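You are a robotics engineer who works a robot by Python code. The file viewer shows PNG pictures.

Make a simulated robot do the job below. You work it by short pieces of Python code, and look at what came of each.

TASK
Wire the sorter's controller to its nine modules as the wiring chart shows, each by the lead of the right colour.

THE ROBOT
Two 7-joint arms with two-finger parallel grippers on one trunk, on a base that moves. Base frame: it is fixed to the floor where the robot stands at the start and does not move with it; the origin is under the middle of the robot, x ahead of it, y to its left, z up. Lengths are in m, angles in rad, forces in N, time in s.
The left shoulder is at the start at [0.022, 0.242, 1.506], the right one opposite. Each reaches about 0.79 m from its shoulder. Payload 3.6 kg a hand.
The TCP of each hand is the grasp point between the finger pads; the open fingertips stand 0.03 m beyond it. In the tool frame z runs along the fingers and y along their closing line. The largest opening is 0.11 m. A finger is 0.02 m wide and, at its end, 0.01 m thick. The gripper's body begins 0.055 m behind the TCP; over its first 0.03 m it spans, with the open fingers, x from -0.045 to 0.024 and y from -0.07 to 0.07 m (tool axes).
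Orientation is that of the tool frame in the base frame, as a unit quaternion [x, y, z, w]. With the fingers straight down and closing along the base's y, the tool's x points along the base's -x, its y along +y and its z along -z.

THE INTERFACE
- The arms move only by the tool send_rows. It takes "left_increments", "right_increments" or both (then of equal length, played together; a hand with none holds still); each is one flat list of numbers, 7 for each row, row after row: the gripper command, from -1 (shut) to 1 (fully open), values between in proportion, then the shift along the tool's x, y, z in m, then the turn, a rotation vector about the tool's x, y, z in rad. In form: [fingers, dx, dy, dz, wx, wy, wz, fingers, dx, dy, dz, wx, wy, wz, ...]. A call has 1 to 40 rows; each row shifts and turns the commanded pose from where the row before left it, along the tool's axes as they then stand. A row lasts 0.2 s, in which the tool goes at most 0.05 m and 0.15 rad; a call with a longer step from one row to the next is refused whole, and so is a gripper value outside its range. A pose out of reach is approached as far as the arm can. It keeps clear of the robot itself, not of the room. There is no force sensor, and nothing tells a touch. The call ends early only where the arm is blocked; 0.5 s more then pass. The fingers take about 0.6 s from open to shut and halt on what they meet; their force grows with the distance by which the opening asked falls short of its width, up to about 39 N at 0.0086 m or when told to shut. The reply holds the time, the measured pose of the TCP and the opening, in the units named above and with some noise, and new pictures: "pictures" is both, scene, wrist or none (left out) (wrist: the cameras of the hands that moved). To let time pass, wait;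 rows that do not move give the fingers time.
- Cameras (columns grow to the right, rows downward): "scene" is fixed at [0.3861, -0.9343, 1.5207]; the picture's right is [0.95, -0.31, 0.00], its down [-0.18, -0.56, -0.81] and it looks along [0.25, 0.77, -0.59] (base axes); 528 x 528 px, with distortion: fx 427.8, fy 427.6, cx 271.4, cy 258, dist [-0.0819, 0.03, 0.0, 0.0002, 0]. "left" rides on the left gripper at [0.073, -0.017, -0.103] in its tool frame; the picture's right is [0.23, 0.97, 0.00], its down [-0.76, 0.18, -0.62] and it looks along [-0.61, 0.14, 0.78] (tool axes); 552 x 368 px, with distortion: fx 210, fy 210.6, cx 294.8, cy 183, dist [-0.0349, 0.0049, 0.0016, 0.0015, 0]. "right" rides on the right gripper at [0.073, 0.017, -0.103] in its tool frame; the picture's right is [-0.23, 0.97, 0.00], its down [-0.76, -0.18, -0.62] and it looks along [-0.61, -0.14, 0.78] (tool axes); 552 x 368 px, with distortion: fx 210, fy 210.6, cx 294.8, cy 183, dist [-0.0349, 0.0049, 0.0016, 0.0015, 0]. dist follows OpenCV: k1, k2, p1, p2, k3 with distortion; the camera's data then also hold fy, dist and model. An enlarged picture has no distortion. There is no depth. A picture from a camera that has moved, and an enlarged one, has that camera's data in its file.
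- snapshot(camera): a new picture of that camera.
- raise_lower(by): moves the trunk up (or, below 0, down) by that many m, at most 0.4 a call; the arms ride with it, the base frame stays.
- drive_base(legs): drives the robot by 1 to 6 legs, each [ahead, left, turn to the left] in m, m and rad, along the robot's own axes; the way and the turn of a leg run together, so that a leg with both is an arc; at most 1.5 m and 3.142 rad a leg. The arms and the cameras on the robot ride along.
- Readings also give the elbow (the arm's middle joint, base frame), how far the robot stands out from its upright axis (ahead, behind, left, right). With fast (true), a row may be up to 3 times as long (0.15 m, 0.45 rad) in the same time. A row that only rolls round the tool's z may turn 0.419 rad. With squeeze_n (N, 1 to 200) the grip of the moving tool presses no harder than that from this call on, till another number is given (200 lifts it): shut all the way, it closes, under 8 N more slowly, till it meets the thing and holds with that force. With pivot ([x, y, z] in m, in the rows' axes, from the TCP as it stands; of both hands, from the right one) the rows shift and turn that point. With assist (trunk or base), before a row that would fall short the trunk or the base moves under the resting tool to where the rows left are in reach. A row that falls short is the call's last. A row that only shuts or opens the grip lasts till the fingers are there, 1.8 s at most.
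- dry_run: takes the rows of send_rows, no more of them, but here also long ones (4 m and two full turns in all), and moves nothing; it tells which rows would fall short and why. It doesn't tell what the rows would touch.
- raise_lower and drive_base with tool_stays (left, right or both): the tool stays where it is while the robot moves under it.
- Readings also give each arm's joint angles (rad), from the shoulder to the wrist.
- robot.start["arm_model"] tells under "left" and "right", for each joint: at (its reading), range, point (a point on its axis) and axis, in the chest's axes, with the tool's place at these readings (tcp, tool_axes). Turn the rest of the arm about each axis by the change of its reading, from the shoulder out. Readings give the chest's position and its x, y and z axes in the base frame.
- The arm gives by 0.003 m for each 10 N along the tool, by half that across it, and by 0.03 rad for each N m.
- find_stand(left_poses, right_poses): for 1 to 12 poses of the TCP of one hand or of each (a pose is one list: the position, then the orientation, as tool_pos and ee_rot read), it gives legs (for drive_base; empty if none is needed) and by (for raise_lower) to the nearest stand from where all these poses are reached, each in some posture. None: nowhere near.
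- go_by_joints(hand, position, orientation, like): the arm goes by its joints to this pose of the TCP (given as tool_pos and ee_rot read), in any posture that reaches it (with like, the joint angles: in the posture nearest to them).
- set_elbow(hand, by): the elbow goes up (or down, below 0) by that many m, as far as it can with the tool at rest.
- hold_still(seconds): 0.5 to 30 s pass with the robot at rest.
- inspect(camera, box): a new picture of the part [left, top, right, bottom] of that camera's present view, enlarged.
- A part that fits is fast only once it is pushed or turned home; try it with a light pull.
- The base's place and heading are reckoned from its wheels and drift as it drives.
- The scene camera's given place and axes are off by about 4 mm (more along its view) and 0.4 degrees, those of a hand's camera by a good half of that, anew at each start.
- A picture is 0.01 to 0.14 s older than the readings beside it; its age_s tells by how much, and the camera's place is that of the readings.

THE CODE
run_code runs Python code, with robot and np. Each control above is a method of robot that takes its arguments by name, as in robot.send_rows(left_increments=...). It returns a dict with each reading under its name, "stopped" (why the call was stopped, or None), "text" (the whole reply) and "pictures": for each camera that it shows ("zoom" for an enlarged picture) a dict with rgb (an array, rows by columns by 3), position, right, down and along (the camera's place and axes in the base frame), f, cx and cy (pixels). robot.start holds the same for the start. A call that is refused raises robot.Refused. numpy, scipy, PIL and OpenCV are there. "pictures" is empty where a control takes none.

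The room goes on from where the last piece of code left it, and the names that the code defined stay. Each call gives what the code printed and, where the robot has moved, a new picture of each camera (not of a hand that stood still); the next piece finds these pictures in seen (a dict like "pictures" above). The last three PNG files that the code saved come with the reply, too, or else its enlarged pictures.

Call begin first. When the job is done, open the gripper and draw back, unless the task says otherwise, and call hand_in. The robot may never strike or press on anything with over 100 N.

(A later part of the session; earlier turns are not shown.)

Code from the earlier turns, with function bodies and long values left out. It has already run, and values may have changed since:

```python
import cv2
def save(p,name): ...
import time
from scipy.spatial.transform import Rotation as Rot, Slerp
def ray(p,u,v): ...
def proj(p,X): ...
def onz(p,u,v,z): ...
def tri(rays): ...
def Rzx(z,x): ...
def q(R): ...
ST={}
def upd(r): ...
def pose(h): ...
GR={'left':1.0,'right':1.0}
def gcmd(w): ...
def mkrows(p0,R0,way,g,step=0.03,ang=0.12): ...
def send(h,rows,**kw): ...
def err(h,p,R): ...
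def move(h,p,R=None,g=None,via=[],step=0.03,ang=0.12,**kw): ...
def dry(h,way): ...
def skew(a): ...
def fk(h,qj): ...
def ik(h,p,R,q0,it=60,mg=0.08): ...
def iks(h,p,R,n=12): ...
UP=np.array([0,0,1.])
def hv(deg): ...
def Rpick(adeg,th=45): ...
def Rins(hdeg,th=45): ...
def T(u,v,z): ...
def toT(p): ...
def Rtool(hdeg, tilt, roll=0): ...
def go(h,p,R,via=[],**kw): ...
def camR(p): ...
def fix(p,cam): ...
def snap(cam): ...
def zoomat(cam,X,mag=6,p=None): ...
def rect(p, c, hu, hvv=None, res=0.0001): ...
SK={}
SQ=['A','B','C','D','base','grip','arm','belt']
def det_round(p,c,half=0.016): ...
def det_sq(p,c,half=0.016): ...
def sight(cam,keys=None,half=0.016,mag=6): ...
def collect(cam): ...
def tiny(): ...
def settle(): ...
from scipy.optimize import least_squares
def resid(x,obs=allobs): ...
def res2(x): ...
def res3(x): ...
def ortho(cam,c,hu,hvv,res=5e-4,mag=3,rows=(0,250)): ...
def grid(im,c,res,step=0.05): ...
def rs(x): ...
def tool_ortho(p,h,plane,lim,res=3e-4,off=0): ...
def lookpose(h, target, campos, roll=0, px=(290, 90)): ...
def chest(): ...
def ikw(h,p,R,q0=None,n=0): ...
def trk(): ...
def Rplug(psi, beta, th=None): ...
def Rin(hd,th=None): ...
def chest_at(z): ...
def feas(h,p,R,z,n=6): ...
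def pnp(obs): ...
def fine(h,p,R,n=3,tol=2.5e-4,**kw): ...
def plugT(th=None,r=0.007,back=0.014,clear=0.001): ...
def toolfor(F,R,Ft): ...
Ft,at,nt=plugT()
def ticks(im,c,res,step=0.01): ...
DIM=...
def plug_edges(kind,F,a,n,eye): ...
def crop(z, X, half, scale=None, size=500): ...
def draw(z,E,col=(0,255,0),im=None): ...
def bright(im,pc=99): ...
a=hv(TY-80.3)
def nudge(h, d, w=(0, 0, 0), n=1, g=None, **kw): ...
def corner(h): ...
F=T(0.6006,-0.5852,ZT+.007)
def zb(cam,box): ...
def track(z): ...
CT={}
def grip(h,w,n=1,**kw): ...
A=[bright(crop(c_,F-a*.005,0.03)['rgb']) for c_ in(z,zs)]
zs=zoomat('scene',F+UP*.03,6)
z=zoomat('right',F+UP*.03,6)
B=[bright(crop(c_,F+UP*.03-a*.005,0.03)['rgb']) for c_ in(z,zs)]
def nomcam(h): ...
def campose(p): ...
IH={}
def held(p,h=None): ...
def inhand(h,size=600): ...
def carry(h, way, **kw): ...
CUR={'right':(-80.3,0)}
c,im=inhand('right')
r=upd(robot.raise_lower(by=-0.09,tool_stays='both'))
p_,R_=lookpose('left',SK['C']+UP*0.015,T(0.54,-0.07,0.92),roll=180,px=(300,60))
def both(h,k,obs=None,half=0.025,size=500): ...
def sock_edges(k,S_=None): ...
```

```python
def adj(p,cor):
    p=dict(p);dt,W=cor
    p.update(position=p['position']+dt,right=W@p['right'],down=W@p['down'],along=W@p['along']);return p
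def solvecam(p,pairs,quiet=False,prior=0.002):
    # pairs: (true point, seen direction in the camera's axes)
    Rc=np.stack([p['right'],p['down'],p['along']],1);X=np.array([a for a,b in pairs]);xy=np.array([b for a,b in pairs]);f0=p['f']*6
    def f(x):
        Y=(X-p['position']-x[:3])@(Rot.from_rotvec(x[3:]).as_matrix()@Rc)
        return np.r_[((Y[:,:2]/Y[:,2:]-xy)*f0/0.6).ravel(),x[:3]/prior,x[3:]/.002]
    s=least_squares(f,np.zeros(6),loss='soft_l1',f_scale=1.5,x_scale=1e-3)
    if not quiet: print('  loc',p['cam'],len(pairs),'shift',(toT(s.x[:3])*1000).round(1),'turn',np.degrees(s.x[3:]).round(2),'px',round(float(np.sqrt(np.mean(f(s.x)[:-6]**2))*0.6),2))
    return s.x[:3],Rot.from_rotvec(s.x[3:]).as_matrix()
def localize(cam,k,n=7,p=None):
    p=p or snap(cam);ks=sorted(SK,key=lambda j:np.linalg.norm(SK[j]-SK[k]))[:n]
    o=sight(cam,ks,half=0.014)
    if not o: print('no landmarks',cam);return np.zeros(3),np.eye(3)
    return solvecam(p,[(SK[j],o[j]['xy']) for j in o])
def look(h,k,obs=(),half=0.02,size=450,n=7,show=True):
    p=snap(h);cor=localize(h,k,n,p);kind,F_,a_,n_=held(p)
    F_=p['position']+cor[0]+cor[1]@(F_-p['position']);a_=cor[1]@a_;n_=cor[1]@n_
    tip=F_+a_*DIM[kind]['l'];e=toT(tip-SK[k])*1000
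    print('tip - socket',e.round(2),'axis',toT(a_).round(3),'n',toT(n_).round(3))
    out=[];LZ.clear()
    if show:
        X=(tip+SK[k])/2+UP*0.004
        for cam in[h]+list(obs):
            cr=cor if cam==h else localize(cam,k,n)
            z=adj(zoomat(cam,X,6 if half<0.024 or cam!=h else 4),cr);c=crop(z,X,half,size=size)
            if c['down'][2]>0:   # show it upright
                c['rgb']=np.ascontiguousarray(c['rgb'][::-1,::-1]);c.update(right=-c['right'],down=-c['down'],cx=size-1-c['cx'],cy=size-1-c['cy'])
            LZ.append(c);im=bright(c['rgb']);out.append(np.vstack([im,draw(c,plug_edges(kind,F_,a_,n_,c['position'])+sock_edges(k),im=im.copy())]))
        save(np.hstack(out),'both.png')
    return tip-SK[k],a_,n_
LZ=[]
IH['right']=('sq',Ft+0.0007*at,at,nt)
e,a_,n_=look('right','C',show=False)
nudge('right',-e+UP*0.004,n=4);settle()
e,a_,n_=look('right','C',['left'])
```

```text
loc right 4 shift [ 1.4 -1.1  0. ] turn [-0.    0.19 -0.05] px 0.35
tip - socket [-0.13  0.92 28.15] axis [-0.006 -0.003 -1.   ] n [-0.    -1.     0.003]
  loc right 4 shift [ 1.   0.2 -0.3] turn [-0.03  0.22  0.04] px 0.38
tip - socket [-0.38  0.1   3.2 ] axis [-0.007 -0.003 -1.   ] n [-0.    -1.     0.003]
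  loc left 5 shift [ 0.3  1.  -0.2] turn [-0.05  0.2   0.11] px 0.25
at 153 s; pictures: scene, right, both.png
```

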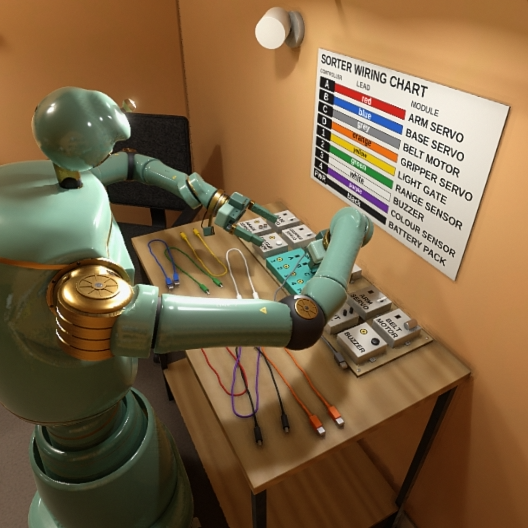

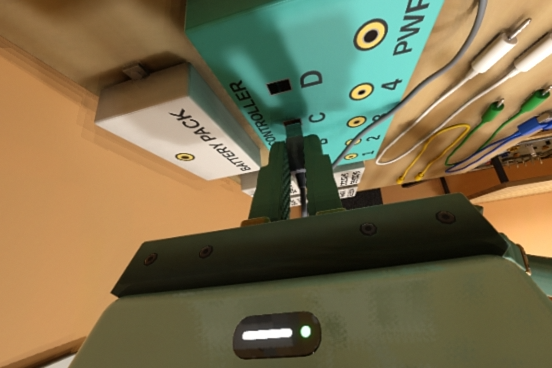

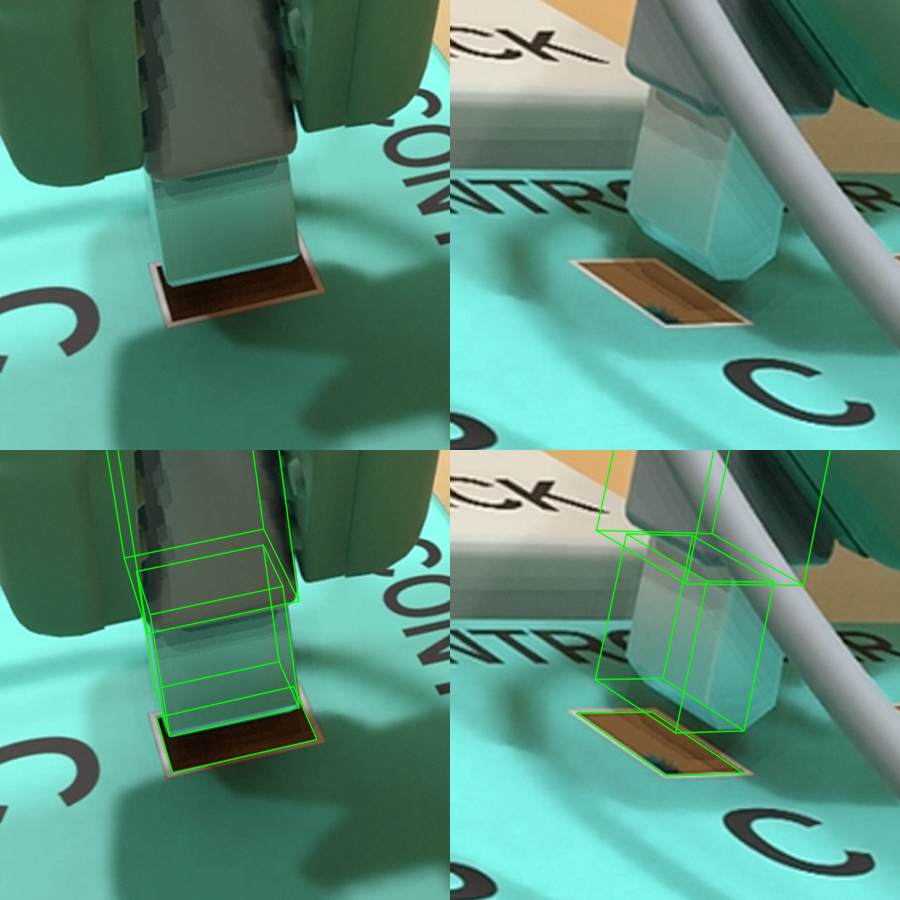

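```python
from scipy.optimize import minimize
def boxhit(O,Pts,lo,hi):
    d=Pts-O;d=np.where(np.abs(d)<1e-9,1e-9,d);t1=(lo-O)/d;t2=(hi-O)/d
    tn=np.minimum(t1,t2).max(1);tf=np.maximum(t1,t2).min(1);return (tn<tf)&(tn<1-0.004)&(tf>0)
def samples(kind,eye):
    # visible edge points and tangents in the plug's frame (a,y,n); eye in that frame
    D=DIM[kind];S_=[]
    def seg(p,q_,sp=0.0006,trim=0.0008):
        p=np.array(p,float);q_=np.array(q_,float);L=np.linalg.norm(q_-p);t=(q_-p)/L
        for s in np.arange(trim,L-trim+1e-6,sp): S_.append(np.r_[p+t*s,t])
    if kind=='sq':
        for s0,s1,w,h,rr in[(-D['L'],0,D['W'],D['H'],.0003),(0,D['l']-.0012,D['w'],D['h'],.0002)]:
            fy={i:i*eye[1]>w/2 for i in(1,-1)};fn={j:j*eye[2]>h/2 for j in(1,-1)}
            for i in(1,-1):
                for j in(1,-1):
                    if fy[i]!=fn[j]: seg([s0,i*(w/2-rr),j*(h/2-rr)],[s1,i*(w/2-rr),j*(h/2-rr)])
            for s in([s0,s1] if s0<0 else [s1]):
                for i in(1,-1):
                    if fy[i]: seg([s,i*(w/2-rr),-h/2],[s,i*(w/2-rr),h/2])
                    if fn[i]: seg([s,-w/2,i*(h/2-rr)],[s,w/2,i*(h/2-rr)])
        S_=np.array(S_);hid=boxhit(eye,S_[:,:3],np.array([-D['L'],-D['W']/2,-D['H']/2])+.0005,np.array([0,D['W']/2,D['H']/2])-.0005)
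    else:
        r=np.hypot(eye[1],eye[2]);ph=np.arctan2(eye[2],eye[1])
        for s0,s1,d in[(-D['L'],0,D['D']),(0,D['l']-D['d']/2,D['d'])]:
            for sg in(1,-1):
                an=ph+sg*np.arccos(d/2/r);o=d/2*np.array([np.cos(an),np.sin(an)]);seg([s0,*o],[s1,*o],sp=.0006 if s0<0 else .0004,trim=.0005)
        R_b=D['D']/2-.0003
        for s in(0,-D['L']):
            for an in ph+np.linspace(-1.3,1.3,28): S_.append([s,R_b*np.cos(an),R_b*np.sin(an),0,-np.sin(an),np.cos(an)])
        c=np.array([D['l']-D['d']/2,0,0]);v=eye-c;v/=np.linalg.norm(v);sd=np.cross([1,0,0],v);sd/=np.linalg.norm(sd);fw=np.cross(v,sd)
        for an in np.linspace(0.15,np.pi-.15,14): S_.append(np.r_[c+D['d']/2*(sd*np.cos(an)+fw*np.sin(an)),-sd*np.sin(an)+fw*np.cos(an)])
        S_=np.array(S_);P_=S_[:,:3];t=np.clip((0-P_[:,0])/(eye[0]-P_[:,0]),0,1);Q=P_+(eye-P_)*t[:,None]
        hid=(P_[:,0]>1e-4)&(eye[0]<0)&(np.hypot(Q[:,1],Q[:,2])<D['D']/2+.0003)
    return S_[~hid]
def pin(z,X):
    Y=X-z['position'];zc=Y@z['along'];return np.stack([Y@z['right']/zc*z['f']+z['cx'],Y@z['down']/zc*z['f']+z['cy']],-1)
def grads(z,sig):
    im=np.log(z['rgb'].astype(np.float32)+12);im=cv2.GaussianBlur(im,(0,0),sig)
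    return cv2.Sobel(im,-1,1,0)/8*sig,cv2.Sobel(im,-1,0,1)/8*sig
def fitplug(kind,F0,a0,n0,zs_,tool=None,width=None,sig=(.002,.0005,.003,.06,.01),starts=None):
    # free: shift along a,y,n; pitch (tip toward n); yaw (tip toward y)
    y0=np.cross(n0,a0);B0=np.stack([a0,y0,n0],1);sig=np.array(sig)
    def ps_(x):
        B=B0@Rot.from_rotvec([0,-x[3],x[4]]).as_matrix();return F0+B0@x[:3],B
    def prep(x):
        F_,B=ps_(x);out=[]
        for z in zs_:
            S_=samples(kind,B.T@(z['position']-F_));X=F_+S_[:,:3]@B.T;uv=pin(z,X);H,W=z['rgb'].shape[:2]
            ok=(uv>6).all(1)&(uv[:,0]<W-6)&(uv[:,1]<H-6)
            if tool is not None:
                p0,R0=tool;O=R0.T@(z['position']-p0);Xt=(X-p0)@R0
                for s in(1,-1):
                    ys=sorted([s*(width/2+.0012),s*(width/2+.012)]);ok&=~boxhit(O,Xt,np.array([-.0105,ys[0],-.05]),np.array([.0105,ys[1],.031]))
            out.append(S_[ok])
        return out
    def score(x,SS,G):
        F_,B=ps_(x);tot=0
        for z,S_,(gx,gy) in zip(zs_,SS,G):
            X=F_+S_[:,:3]@B.T;uv=pin(z,X);t=pin(z,X+1e-4*S_[:,3:]@B.T)-uv;t/=np.linalg.norm(t,axis=1)[:,None]
            m=uv.astype(np.float32)[None];a=cv2.remap(gx,m,None,cv2.INTER_LINEAR)[0];b=cv2.remap(gy,m,None,cv2.INTER_LINEAR)[0]
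            gn=np.linalg.norm(a*t[:,1:]-b*t[:,:1],axis=1);gt=np.linalg.norm(a*t[:,:1]+b*t[:,1:],axis=1);g=np.maximum(gn-gt,0)
            tot+=np.mean(g/(g+0.08))
        return tot/len(zs_)-0.004*np.sum((x/sig)**2)
    pxmm=[z['f']/np.linalg.norm(F0-z['position'])/1000 for z in zs_]
    Gs=[[grads(z,max(1,s*k)) for z,k in zip(zs_,pxmm)] for s in(0.5,0.15)];best=[]
    rg=np.random.default_rng(1)
    for x in[np.zeros(5)]+[rg.normal(0,1,5)*sig*0.8 for i in range(starts or 14)]:
        for G,st in zip(Gs,(0.5,0.15)):
            SS=prep(x);s=minimize(lambda u:-score(u*sig,SS,G),x/sig,method='Nelder-Mead',options=dict(initial_simplex=np.vstack([x/sig,x/sig+np.eye(5)*st]),xatol=0.02,fatol=1e-4));x=s.x*sig
        best.append((-s.fun,x))
    best.sort(key=lambda b:-b[0]);x=best[0][1];F_,B=ps_(x)
    for b in best[:3]: print('  fit %.3f'%b[0],(b[1][:3]*1000).round(2),np.degrees(b[1][3:]).round(1))
    out=[]
    for z,S_ in zip(zs_,prep(x)):
        im=bright(z['rgb'])
        for uv in pin(z,F_+S_[:,:3]@B.T): cv2.circle(im,tuple(int(round(t)) for t in uv),1,(255,0,255),-1)
        out.append(im)
    return F_,B[:,0],B[:,2],np.hstack(out)
def measure(h,k,obs=(),half=0.02,size=550,n=7,update=True,**kw):
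    p=snap(h);cor=localize(h,k,n,p);p0,R0=campose(p);p0=p['position']+cor[0]+cor[1]@(p0-p['position']);R0=cor[1]@R0
    kind,Ft_,at_,nt_=IH[h];F_,a_,n_=p0+R0@Ft_,R0@at_,R0@nt_;LZ.clear()
    for cam in[h]+list(obs):
        cr=cor if cam==h else localize(cam,k,n)
        c=crop(adj(zoomat(cam,F_,6),cr),F_,half,size=size)
        if c['down'][2]>0: c['rgb']=np.ascontiguousarray(c['rgb'][::-1,::-1]);c.update(right=-c['right'],down=-c['down'],cx=size-1-c['cx'],cy=size-1-c['cy'])
        LZ.append(c)
    F_,a_,n_,im=fitplug(kind,F_,a_,n_,LZ,(p0,R0),ST[h+'_width'],**kw)
    for i,c in enumerate(LZ): im[:,i*size:(i+1)*size]=draw(c,sock_edges(k),im=np.ascontiguousarray(im[:,i*size:(i+1)*size]))
    save(im,'both.png');tip=F_+a_*DIM[kind]['l']
    if update: IH[h]=(kind,R0.T@(F_-p0),R0.T@a_,R0.T@n_)
    cr=R0.T@(F_-p0)-[-.01,0,.03]
    print('tip - socket',(toT(tip-SK[k])*1000).round(2),'axis',toT(a_).round(3),'| in hand a,n from corner',round(cr@at*1000,1),round(cr@nt*1000,1),'pitch',round(np.degrees((R0.T@a_)@nt),1))
    return tip-SK[k],a_,n_
t0=time.time();e,a_,n_=measure('right','C',['left']);print(time.time()-t0)
```

```text
loc right 4 shift [ 1.   0.2 -0.3] turn [-0.03  0.22  0.04] px 0.38
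  loc left 5 shift [ 0.2  1.  -0.2] turn [-0.05  0.2   0.11] px 0.25
  fit 0.425 [-0.11 -0.03  2.25] [ 1.2 -0.2]
  fit 0.424 [-0.1  -0.03  2.25] [ 1.1 -0.2]
  fit 0.424 [-0.11 -0.05  2.24] [ 1.1 -0.3]
tip - socket [-0.44 -2.4   3.33] axis [-0.01  -0.023 -1.   ] | in hand a,n from corner 14.6 8.3 pitch 1.2
20.855220794677734
at 153 s; pictures: both.png
```

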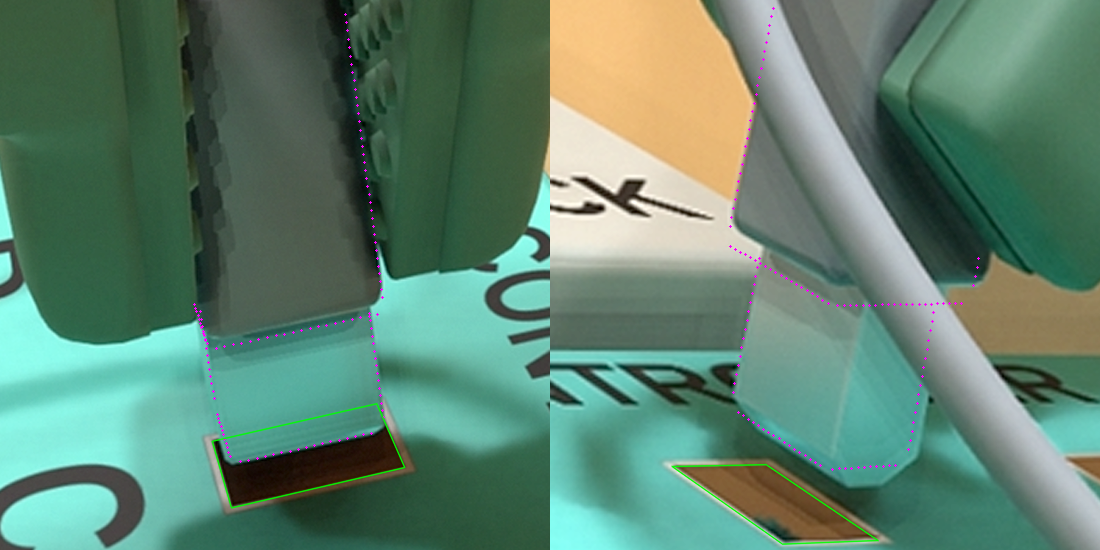

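```python
def edgepts(kind,F_,B,zs_,rng_=0.0009):
    # for each visible model sample: the offset of the strongest edge along its normal
    out=[]
    for z in zs_:
        S_=samples(kind,B.T@(z['position']-F_));X=F_+S_[:,:3]@B.T;uv=pin(z,X);t=pin(z,X+1e-4*S_[:,3:]@B.T)-uv;t/=np.linalg.norm(t,axis=1)[:,None]
        out.append((S_,uv,t))
    return out
p=snap('right');cor=localize('right','C',7,p);p0,R0=campose(p);p0=p['position']+cor[0]+cor[1]@(p0-p['position']);R0=cor[1]@R0
kind,Ft_,at_,nt_=IH['right'];Fq,aq,nq=p0+R0@Ft_,R0@at_,R0@nt_
ims=[]
for d in[dict(l=.0132,w=.012,h=.0085,W=.0135,H=.014),dict(l=.0132,w=.012,h=.008,W=.013,H=.013)]:
    DIM['sq'].update(d)
    F2,a2,n2,im=fitplug('sq',Fq-aq*.001,aq,nq,LZ,(p0,R0),0.0117,sig=(.001,.0005,.001,.04,.01),starts=5);ims.append(im)
    print((toT(F2+a2*DIM['sq']['l']-SK['C'])*1000).round(2),toT(a2))
save(np.vstack(ims),'both.png')
```

```text
loc right 4 shift [ 1.   0.2 -0.3] turn [-0.02  0.22  0.04] px 0.38
  fit 0.489 [-0.15 -0.24  0.23] [-0.3  0.1]
  fit 0.489 [-0.15 -0.24  0.23] [-0.3  0.1]
  fit 0.489 [-0.15 -0.24  0.24] [-0.3  0.1]
[-0.67 -2.56  3.28] [-0.0086 -0.018  -0.9998]
  fit 0.456 [-0.08 -0.04  0.12] [-0.1 -0.3]
  fit 0.454 [-0.08 -0.04  0.13] [-0.1 -0.5]
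  fit 0.454 [-0.08 -0.04  0.12] [-0.1 -0.4]
[-0.56 -2.5   3.21] [-0.0159 -0.0218 -0.9996]
at 153 s; pictures: both.png
```

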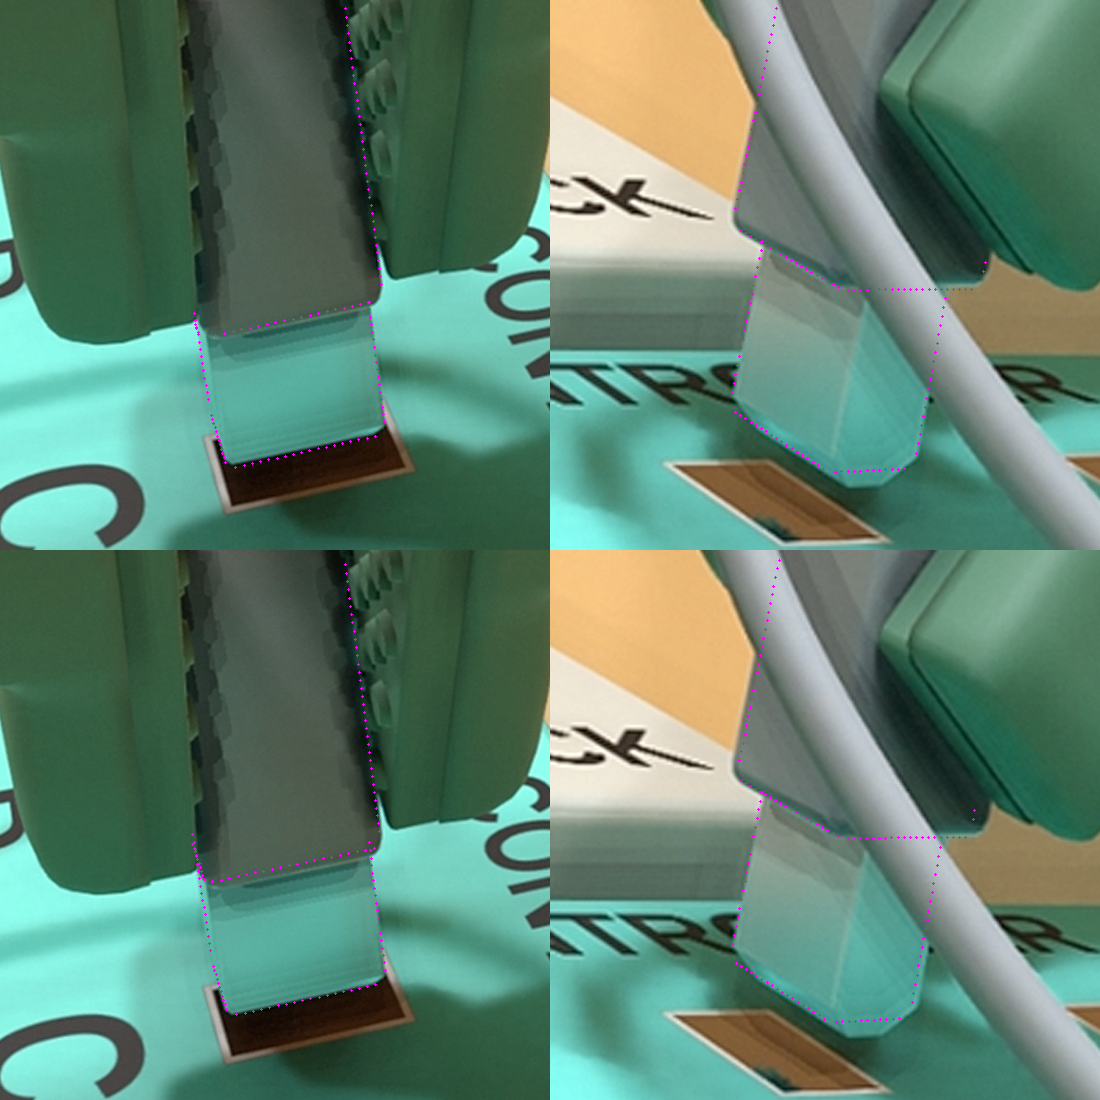

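```python
DIM['sq'].update(l=.0132,w=.012,h=.0085,W=.0135,H=.014)
IH['right']=('sq',Ft_-at_*0.0011+nt_*0.0002,at_,nt_)
def align(h,e,a_,height,turn=True,n=2):
    w=np.cross(a_,-UP) if turn else np.zeros(3)
    kind,Ft_,at_,nt_=IH[h];R=pose(h)[1];rt=R@(Ft_+at_*DIM[kind]['l'])
    nudge(h,-e+UP*height-np.cross(w,rt),w,n=n);settle()
def servo(h,k,height,tol=0.0005,it=4,turn=False):
    for i in range(it):
        e,a_,n_=look(h,k,show=False)
        if np.linalg.norm(e[:2])<tol and abs(e[2]-height)<0.0015: break
        if i<it-1: align(h,e,a_,height,turn=turn and i==0,n=max(2,int(abs(e[2]-height)/0.006)))
    return e,a_,n_
servo('right','C',0.002,turn=True)
e,a_,n_=measure('right','C',['left'],sig=(.001,.0005,.001,.03,.01),starts=4)
```

```text
loc right 4 shift [ 1.   0.2 -0.3] turn [-0.03  0.22  0.04] px 0.38
tip - socket [-0.44 -2.6   3.23] axis [-0.01  -0.023 -1.   ] n [-0.    -1.     0.023]
  loc right 4 shift [ 0.6 -0.9 -0.1] turn [0.03 0.33 0.02] px 0.32
tip - socket [-0.91 -0.23  2.71] axis [ 0.003  0.003 -1.   ] n [ 0.    -1.    -0.003]
  loc right 4 shift [0.7 0.4 0.6] turn [0.02 0.28 0.06] px 0.32
tip - socket [ 0.02 -0.11  1.71] axis [ 0.002  0.003 -1.   ] n [ 0.    -1.    -0.003]
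  loc right 4 shift [0.7 0.4 0.6] turn [0.02 0.28 0.06] px 0.33
  loc left 5 shift [ 0.3  1.  -0.2] turn [-0.05  0.2   0.11] px 0.25
  fit 0.484 [-0.12 -0.27  0.05] [-0.6  0.1]
  fit 0.476 [-0.26 -0.26  0.06] [0.1 0. ]
  fit 0.455 [-0.19 -0.04  0.2 ] [ 0.3 -0.2]
tip - socket [-0.23 -0.03  1.83] axis [ 0.004  0.013 -1.   ] | in hand a,n from corner 13.4 8.5 pitch 0.6
at 155 s; pictures: scene, both.png
```

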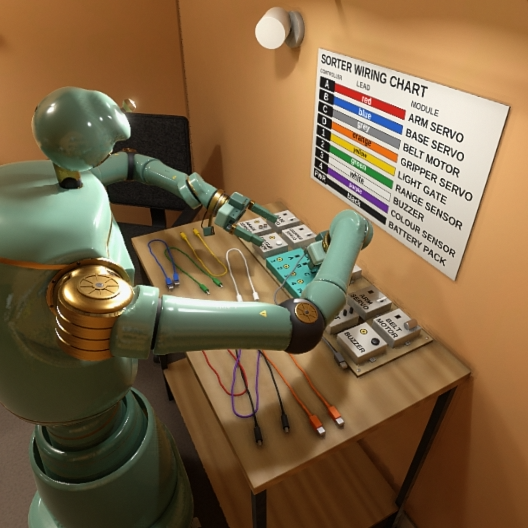

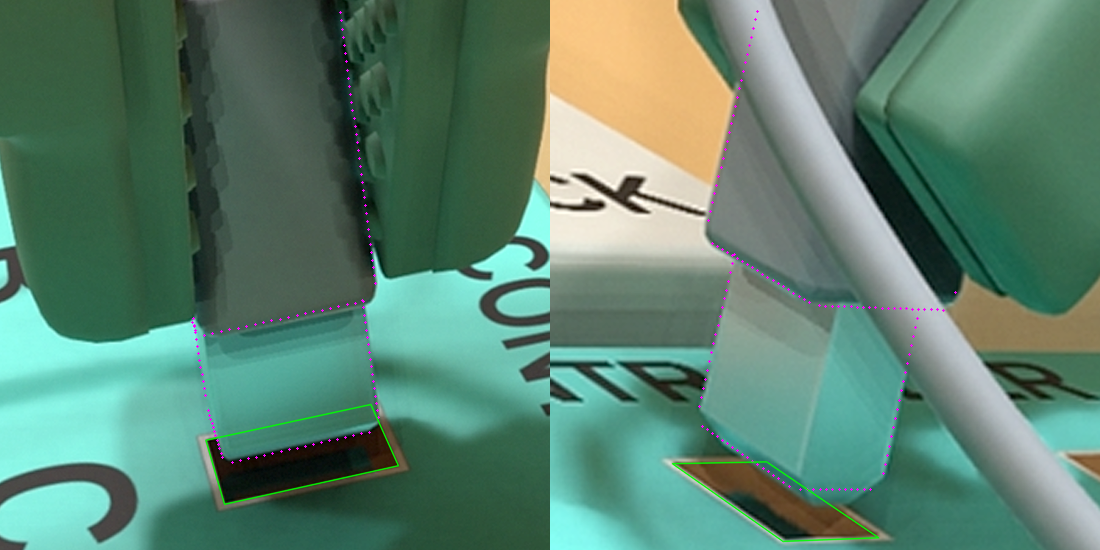

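```python
for d in(0.004,0.004,0.004):
    nudge('right',-UP*d,n=2);settle();e,a_,n_=look('right','C',show=False)
e,a_,n_=look('right','C',['left'])
```

```text
loc right 4 shift [ 0.5 -0.9  0.4] turn [-0.01  0.31  0.02] px 0.31
tip - socket [ 0.89  0.77 -1.61] axis [ 0.002  0.013 -1.   ] n [ 0.001 -1.    -0.013]
  loc right 4 shift [ 0.5 -0.5 -0.3] turn [-0.    0.29 -0.04] px 0.31
tip - socket [ 0.27  0.06 -3.93] axis [ 0.001  0.015 -1.   ] n [ 0.003 -1.    -0.015]
  loc right 4 shift [ 1.7 -0.6 -0.2] turn [ 0.02  0.35 -0.02] px 0.28
tip - socket [ 0.23  0.04 -7.2 ] axis [ 0.003  0.017 -1.   ] n [ 0.003 -1.    -0.017]
  loc right 4 shift [ 1.7 -0.6 -0.2] turn [ 0.02  0.35 -0.02] px 0.28
tip - socket [ 0.23  0.04 -7.2 ] axis [ 0.003  0.017 -1.   ] n [ 0.003 -1.    -0.017]
  loc left 5 shift [ 0.4  1.1 -0.4] turn [-0.08  0.14  0.1 ] px 0.25
at 159 s; pictures: scene, right, both.png
```

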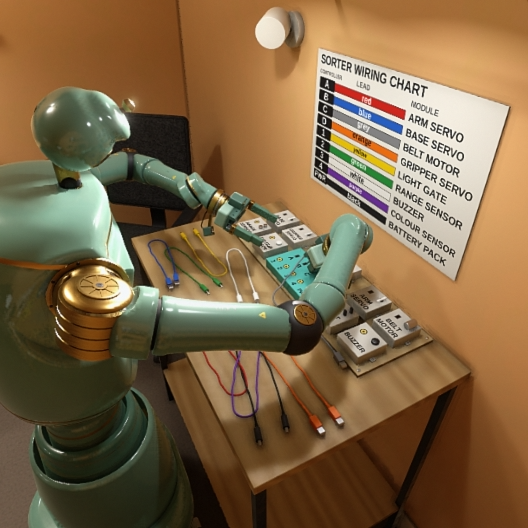

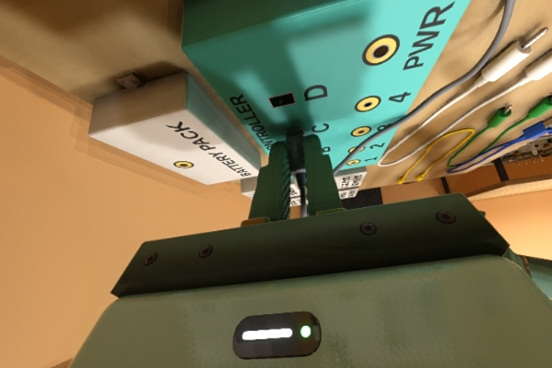

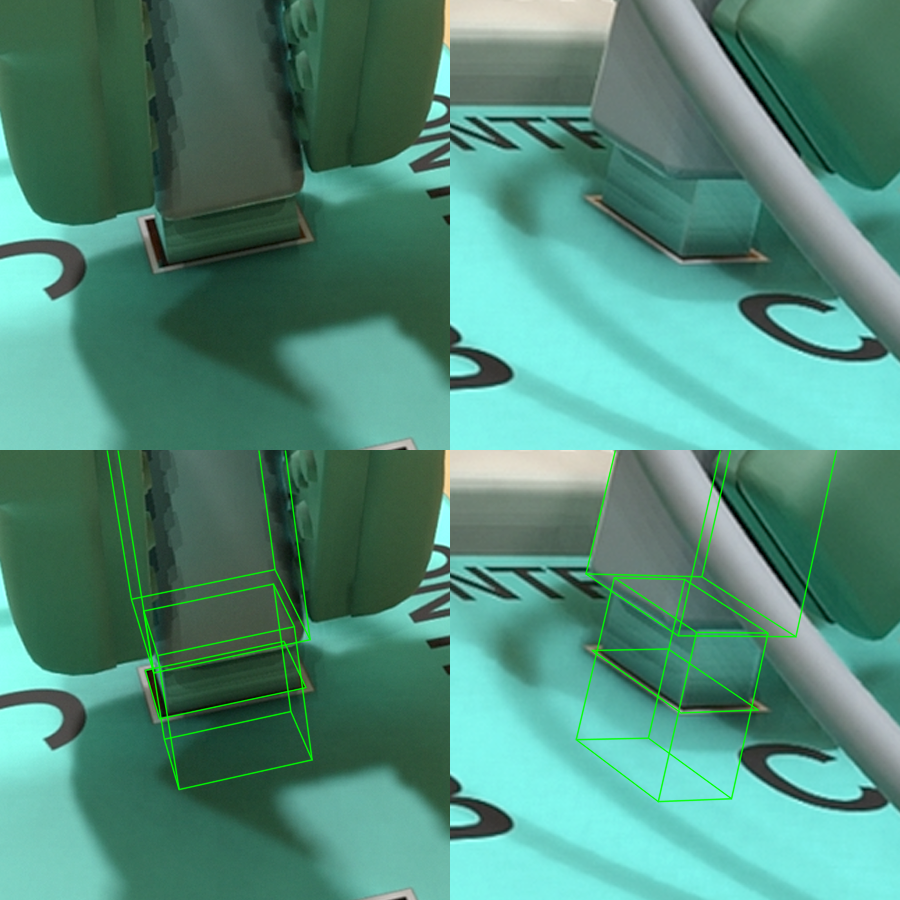

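```python
for d in(0.004,0.003,0.002):
    nudge('right',-UP*d,n=2);settle();e,a_,n_=look('right','C',show=False)
e,a_,n_=look('right','C',['left'])
```

```text
loc right 4 shift [0.6 0.6 1.2] turn [-0.04  0.35 -0.02] px 0.3
tip - socket [ 0.26  0.06 -9.08] axis [ 0.004  0.018 -1.   ] n [ 0.001 -1.    -0.018]
  loc right 4 shift [-0.6 -1.   0.1] turn [-0.03  0.3   0.02] px 0.32
tip - socket [  0.19   0.12 -12.36] axis [ 0.004  0.021 -1.   ] n [ 0.001 -1.    -0.021]
  loc right 4 shift [-0.4 -0.7 -0.4] turn [-0.01  0.35 -0.05] px 0.3
tip - socket [  0.22   0.15 -13.17] axis [ 0.004  0.022 -1.   ] n [ 0.001 -1.    -0.022]
  loc right 4 shift [-0.4 -0.7 -0.4] turn [-0.01  0.35 -0.05] px 0.3
tip - socket [  0.22   0.15 -13.18] axis [ 0.004  0.022 -1.   ] n [ 0.001 -1.    -0.022]
  loc left 5 shift [-0.7  0.   0.1] turn [-0.1   0.17  0.01] px 0.3
at 162 s; pictures: scene, right, both.png
```

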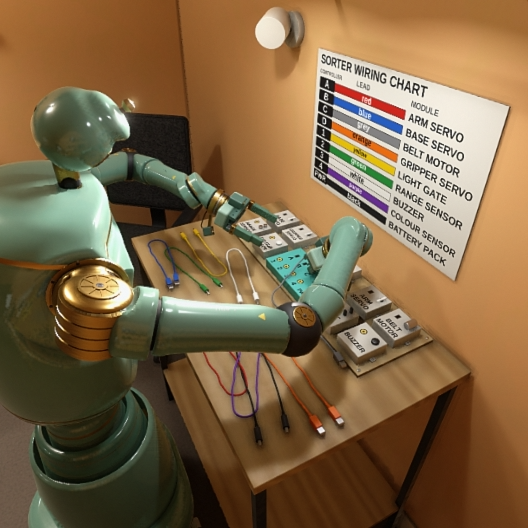

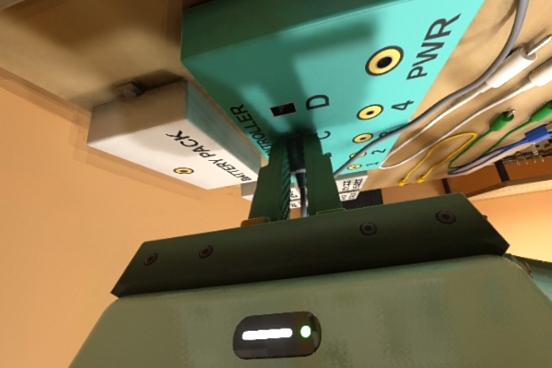

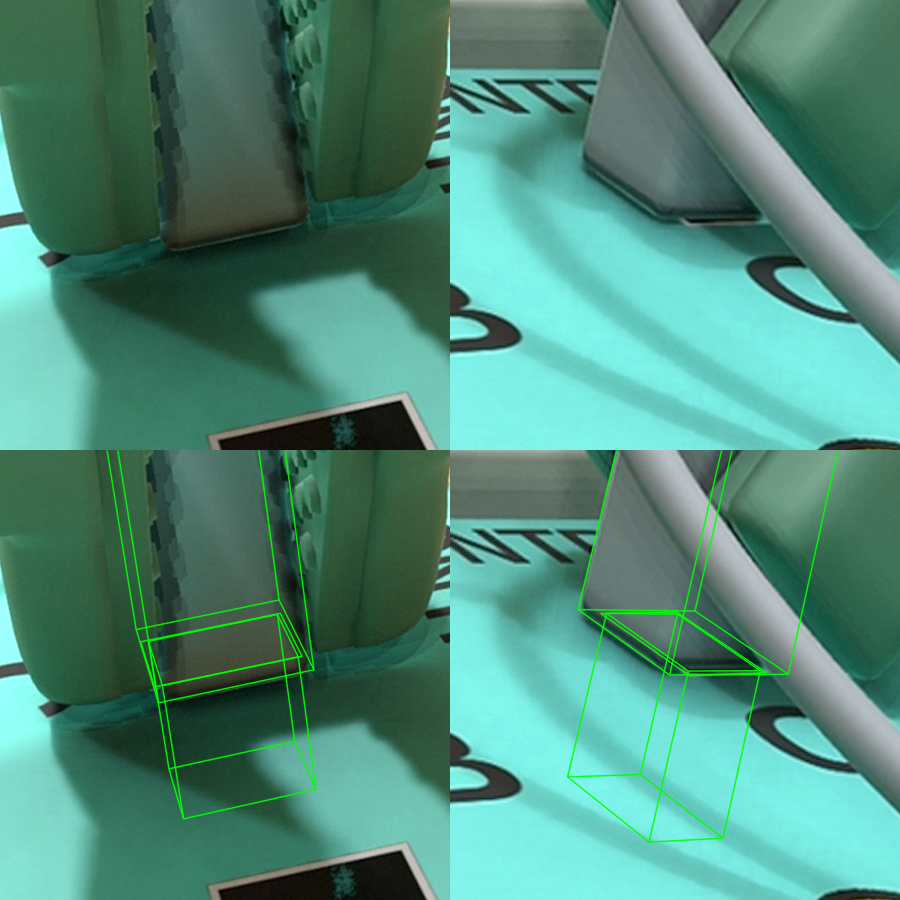

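```python
for d in(0.002,-0.005,-0.003,-0.002):
    nudge('right',-UP*d,n=2);settle();print(d,end=' ');e,a_,n_=look('right','C',show=False)
e,a_,n_=look('right','C',['left'])
```

```text
0.002   loc right 4 shift [-0.5 -0.7 -0.4] turn [-0.    0.34 -0.05] px 0.3
tip - socket [  0.23   0.22 -13.34] axis [ 0.003  0.022 -1.   ] n [ 0.002 -1.    -0.022]
-0.005   loc right 4 shift [-1.1 -0.4  0.5] turn [ 0.04  0.28 -0.02] px 0.26
tip - socket [  0.22   0.13 -13.36] axis [ 0.     0.015 -1.   ] n [ 0.002 -1.    -0.015]
-0.003   loc right 4 shift [-0.9 -0.7 -0.3] turn [-0.01  0.34  0.1 ] px 0.36
tip - socket [  0.24   0.08 -13.31] axis [ 0.001  0.011 -1.   ] n [ 0.002 -1.    -0.011]
-0.002   loc right 4 shift [ 0.  -0.1 -0.1] turn [-0.05  0.36  0.03] px 0.38
tip - socket [  0.26   0.06 -13.27] axis [-0.002  0.006 -1.   ] n [ 0.003 -1.    -0.006]
  loc right 4 shift [ 0.  -0.1 -0.1] turn [-0.05  0.36  0.03] px 0.38
tip - socket [  0.26   0.05 -13.26] axis [-0.002  0.006 -1.   ] n [ 0.003 -1.    -0.006]
  loc left 5 shift [-1.7  0.1  0.3] turn [-0.15  0.13 -0.  ] px 0.26
at 167 s; pictures: scene, both.png
```

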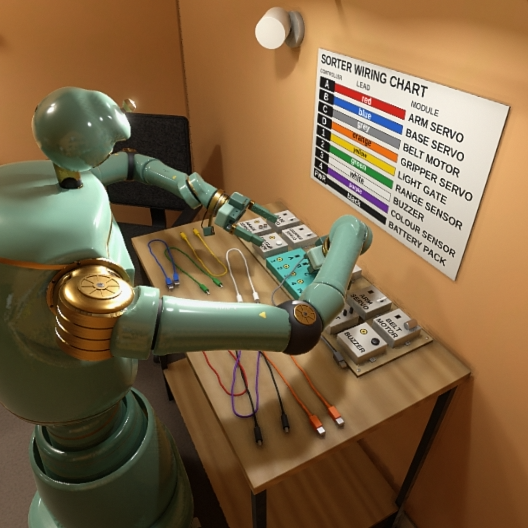

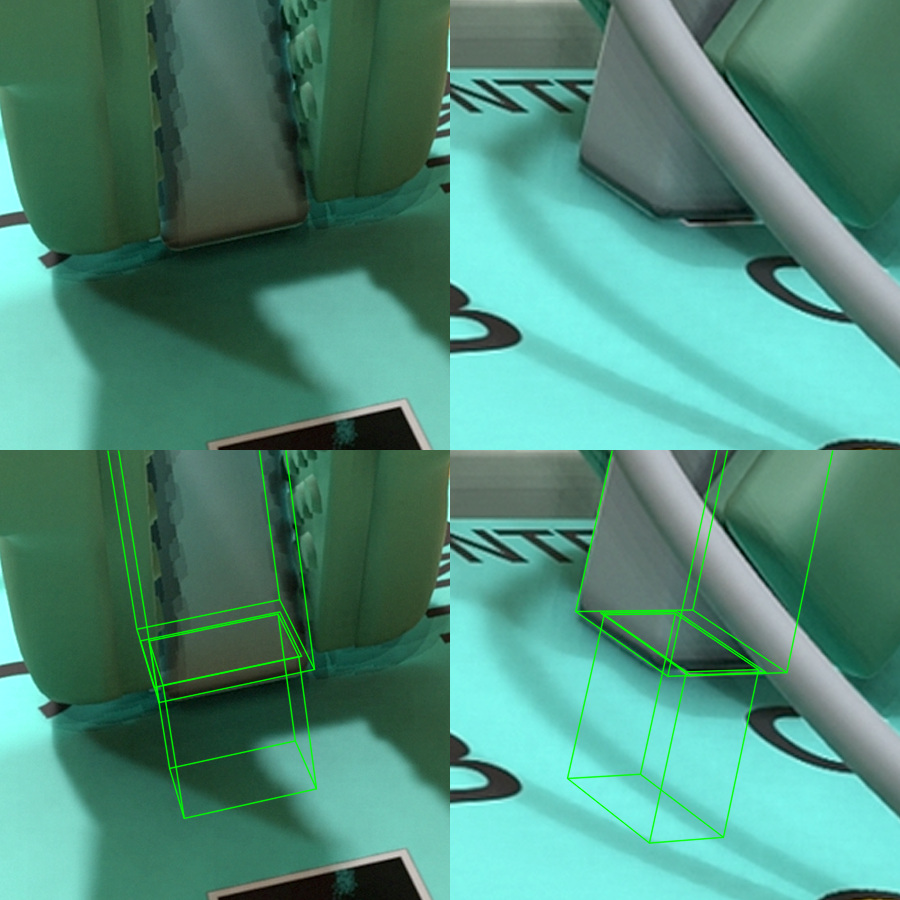

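```python
def release(h,w=0.028,back=0.06):
    grip(h,w,2);R=pose(h)[1]
    nudge(h,-R[:,2]*0.02,n=3);nudge(h,-R[:,2]*(back-0.02),n=3);settle()
nudge('right',-UP*0.002);release('right')
zl=zoomat('left',SK['C']+UP*0.015,4);save(bright(zl['rgb'][::-1,::-1]),'l2.png')
go('left',T(0.55,0.05,1.05),Rtool(0,15))
r=upd(robot.raise_lower(by=0.08,tool_stays='both'))
go('right',T(0.62,-0.40,1.03),Rtool(0,10),via=[(T(0.68,-0.36,1.02),Rtool(60,25))],g=1);settle()
c=T(0.66,-0.38,0.82);save(grid(ortho('right',c,0.22,0.30,6e-4,mag=2.5),c,6e-4),'l1.png')
```

```text
left at [0.5497 0.0498 1.0525] err [-0.3 -0.3  2.5] [-0.41 -0.14 -0.51] q [2.19, 1.192, -1.468, 2.222, 2.456, -2.108, 1.775]
right at [ 0.6172 -0.3995  1.0294] err [-2.8 -0.  -0.6] [ 0.22 -0.46 -0.02] q [1.929, 0.672, -1.691, 1.836, 2.1, -1.752, 1.689]
at 180 s; pictures: scene, right, left, l2.png, l1.png
```

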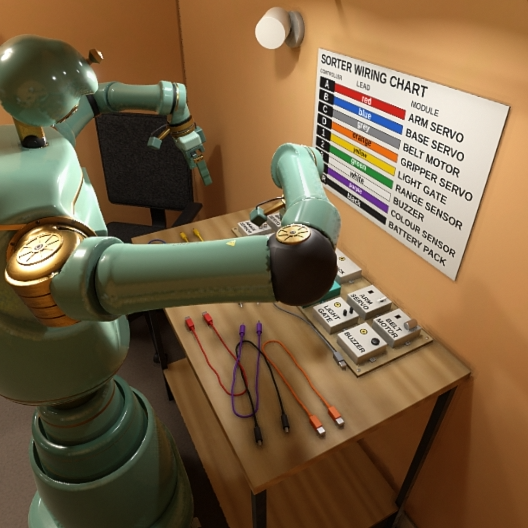

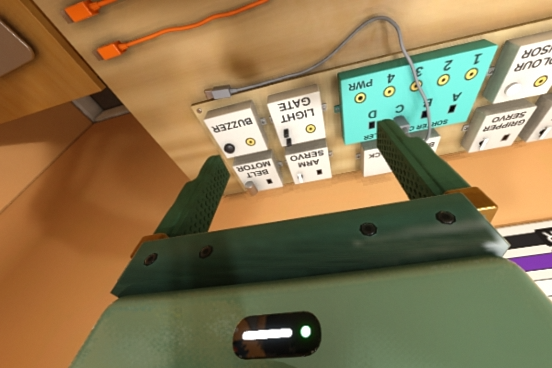

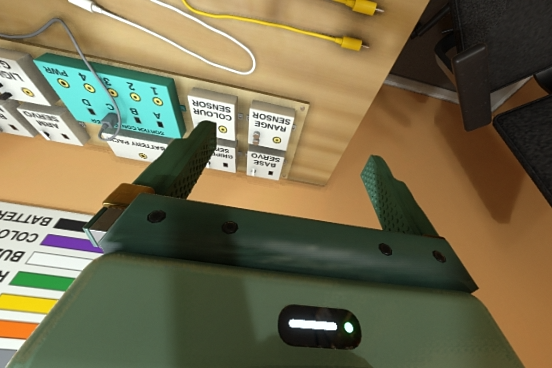

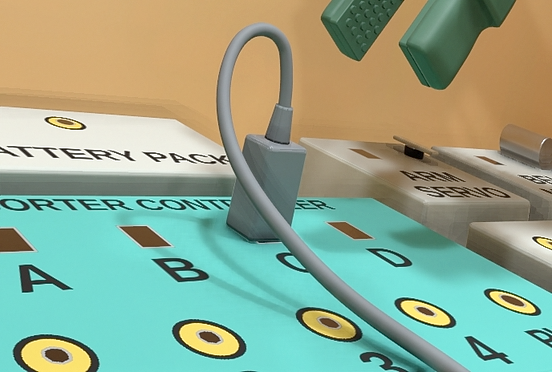

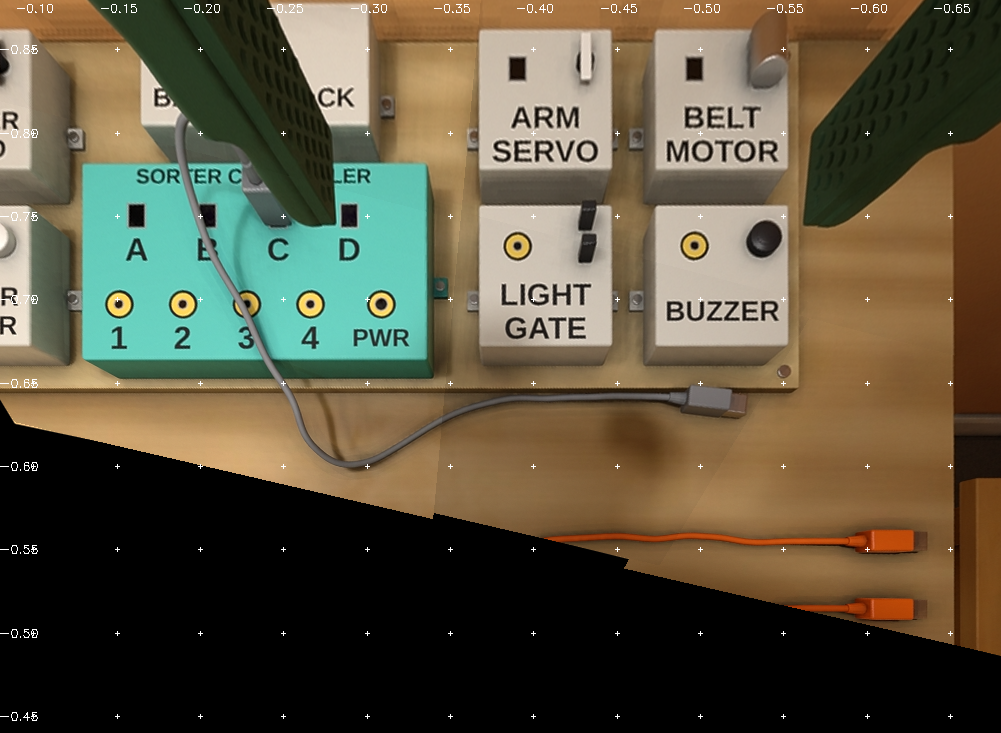

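```python
ZS=SK['C'][2]
LM={}
for k in['base','grip','range','colour','arm','belt','light','buzz']:
    for i,dv in enumerate((0.0,-0.032)): LM[k+'_%d'%i]=SK[k]+T(-0.036,dv,0)
for k in'ABCD': LM[k+'_0']=SK[k]+T(-0.019,0,0)
for k in['1','2','3','4','PWR']: LM[k+'_0']=SK[k]+T(-0.019,0,0)
for i,v in enumerate((-0.19,-0.225,-0.26,-0.29)): LM['t_%d'%i]=T(0.7595,v,ZS)
for i,dv in enumerate((0.035,0,-0.035)): LM['batt_%d'%i]=SK['batt']+T(-0.036,dv,0)
for k in SK: LM[k]=SK[k].copy()
def lmsize(k): return (0.016,0.014) if '_' in k and k.split('_')[0] in['base','grip','range','colour','arm','belt','light','buzz'] else (0.006,0.014) if k.startswith('t_') else (0.009,0.016) if k.startswith('batt_') else (0.009,0.009)
REF={};RES=1.5e-4
def record(cam,ks):
    p=snap(cam);o=sight(cam,half=0.014);cor=solvecam(p,[(SK[j],o[j]['xy']) for j in o])
    for k in ks:
        z=zoomat(cam,LM[k],6,p)
        if z is not None: REF[k]=rect(adj(z,cor),LM[k],*lmsize(k),RES)[0]
def sheet(ks):
    out=[]
    for k in ks:
        im=np.zeros((112,112,3),np.uint8);a=REF[k][::2,::2];im[:a.shape[0],:a.shape[1]]=a;cv2.putText(im,k,(2,108),0,0.4,(255,0,0),1);out.append(im)
    while len(out)%10: out.append(np.zeros((112,112,3),np.uint8))
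    return np.vstack([np.hstack(out[i:i+10]) for i in range(0,len(out),10)])
right_=[k for k in LM if toT(LM[k])[1]<-0.35];left_=[k for k in LM if toT(LM[k])[1]>-0.13];mid_=[k for k in LM if k not in right_+left_]
go('right',T(0.72,-0.45,1.0),Rtool(0,8));settle();record('right',right_)
go('right',T(0.58,-0.52,1.05),Rtool(0,8))
go('left',T(0.72,-0.01,1.0),Rtool(0,8));settle();record('left',left_)
go('left',T(0.72,-0.23,1.0),Rtool(0,15));settle();record('left',mid_)
save(sheet(list(REF)),'l1.png')
```

```text
right at [ 0.7177 -0.4495  1.0002] err [-2.4  0.1  0.2] [0.21 0.08 0.19] q [1.796, 0.564, -1.632, 1.312, 2.084, -1.752, 1.274]
  loc right 9 shift [-1.4 -0.9 -0.5] turn [-0.08 -0.01  0.04] px 0.47
right at [ 0.5836 -0.5207  1.0531] err [ 3.6 -0.1  3.1] [ 0.02  0.18 -0.51] q [1.983, 1.03, -1.667, 1.955, 2.231, -1.883, 1.515]
left at [ 0.7191 -0.008   1.0013] err [-1.2  1.8  1.3] [0.2  0.08 0.42] q [1.751, 0.628, -1.557, 1.358, 2.054, -1.815, 1.323]
  loc left 9 shift [ 0.4 -0.  -0.5] turn [ 0.06 -0.02  0.07] px 0.48
left at [ 0.7206 -0.2276  0.9958] err [ 0.2  2.5 -4.2] [0.28 0.26 0.16] q [1.754, 0.099, -1.595, 1.133, 1.908, -1.731, 1.595]
  loc left 14 shift [-0.2  1.1  0.3] turn [0.05 0.04 0.11] px 0.19
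at 188 s; pictures: scene, right, left, l1.png
```

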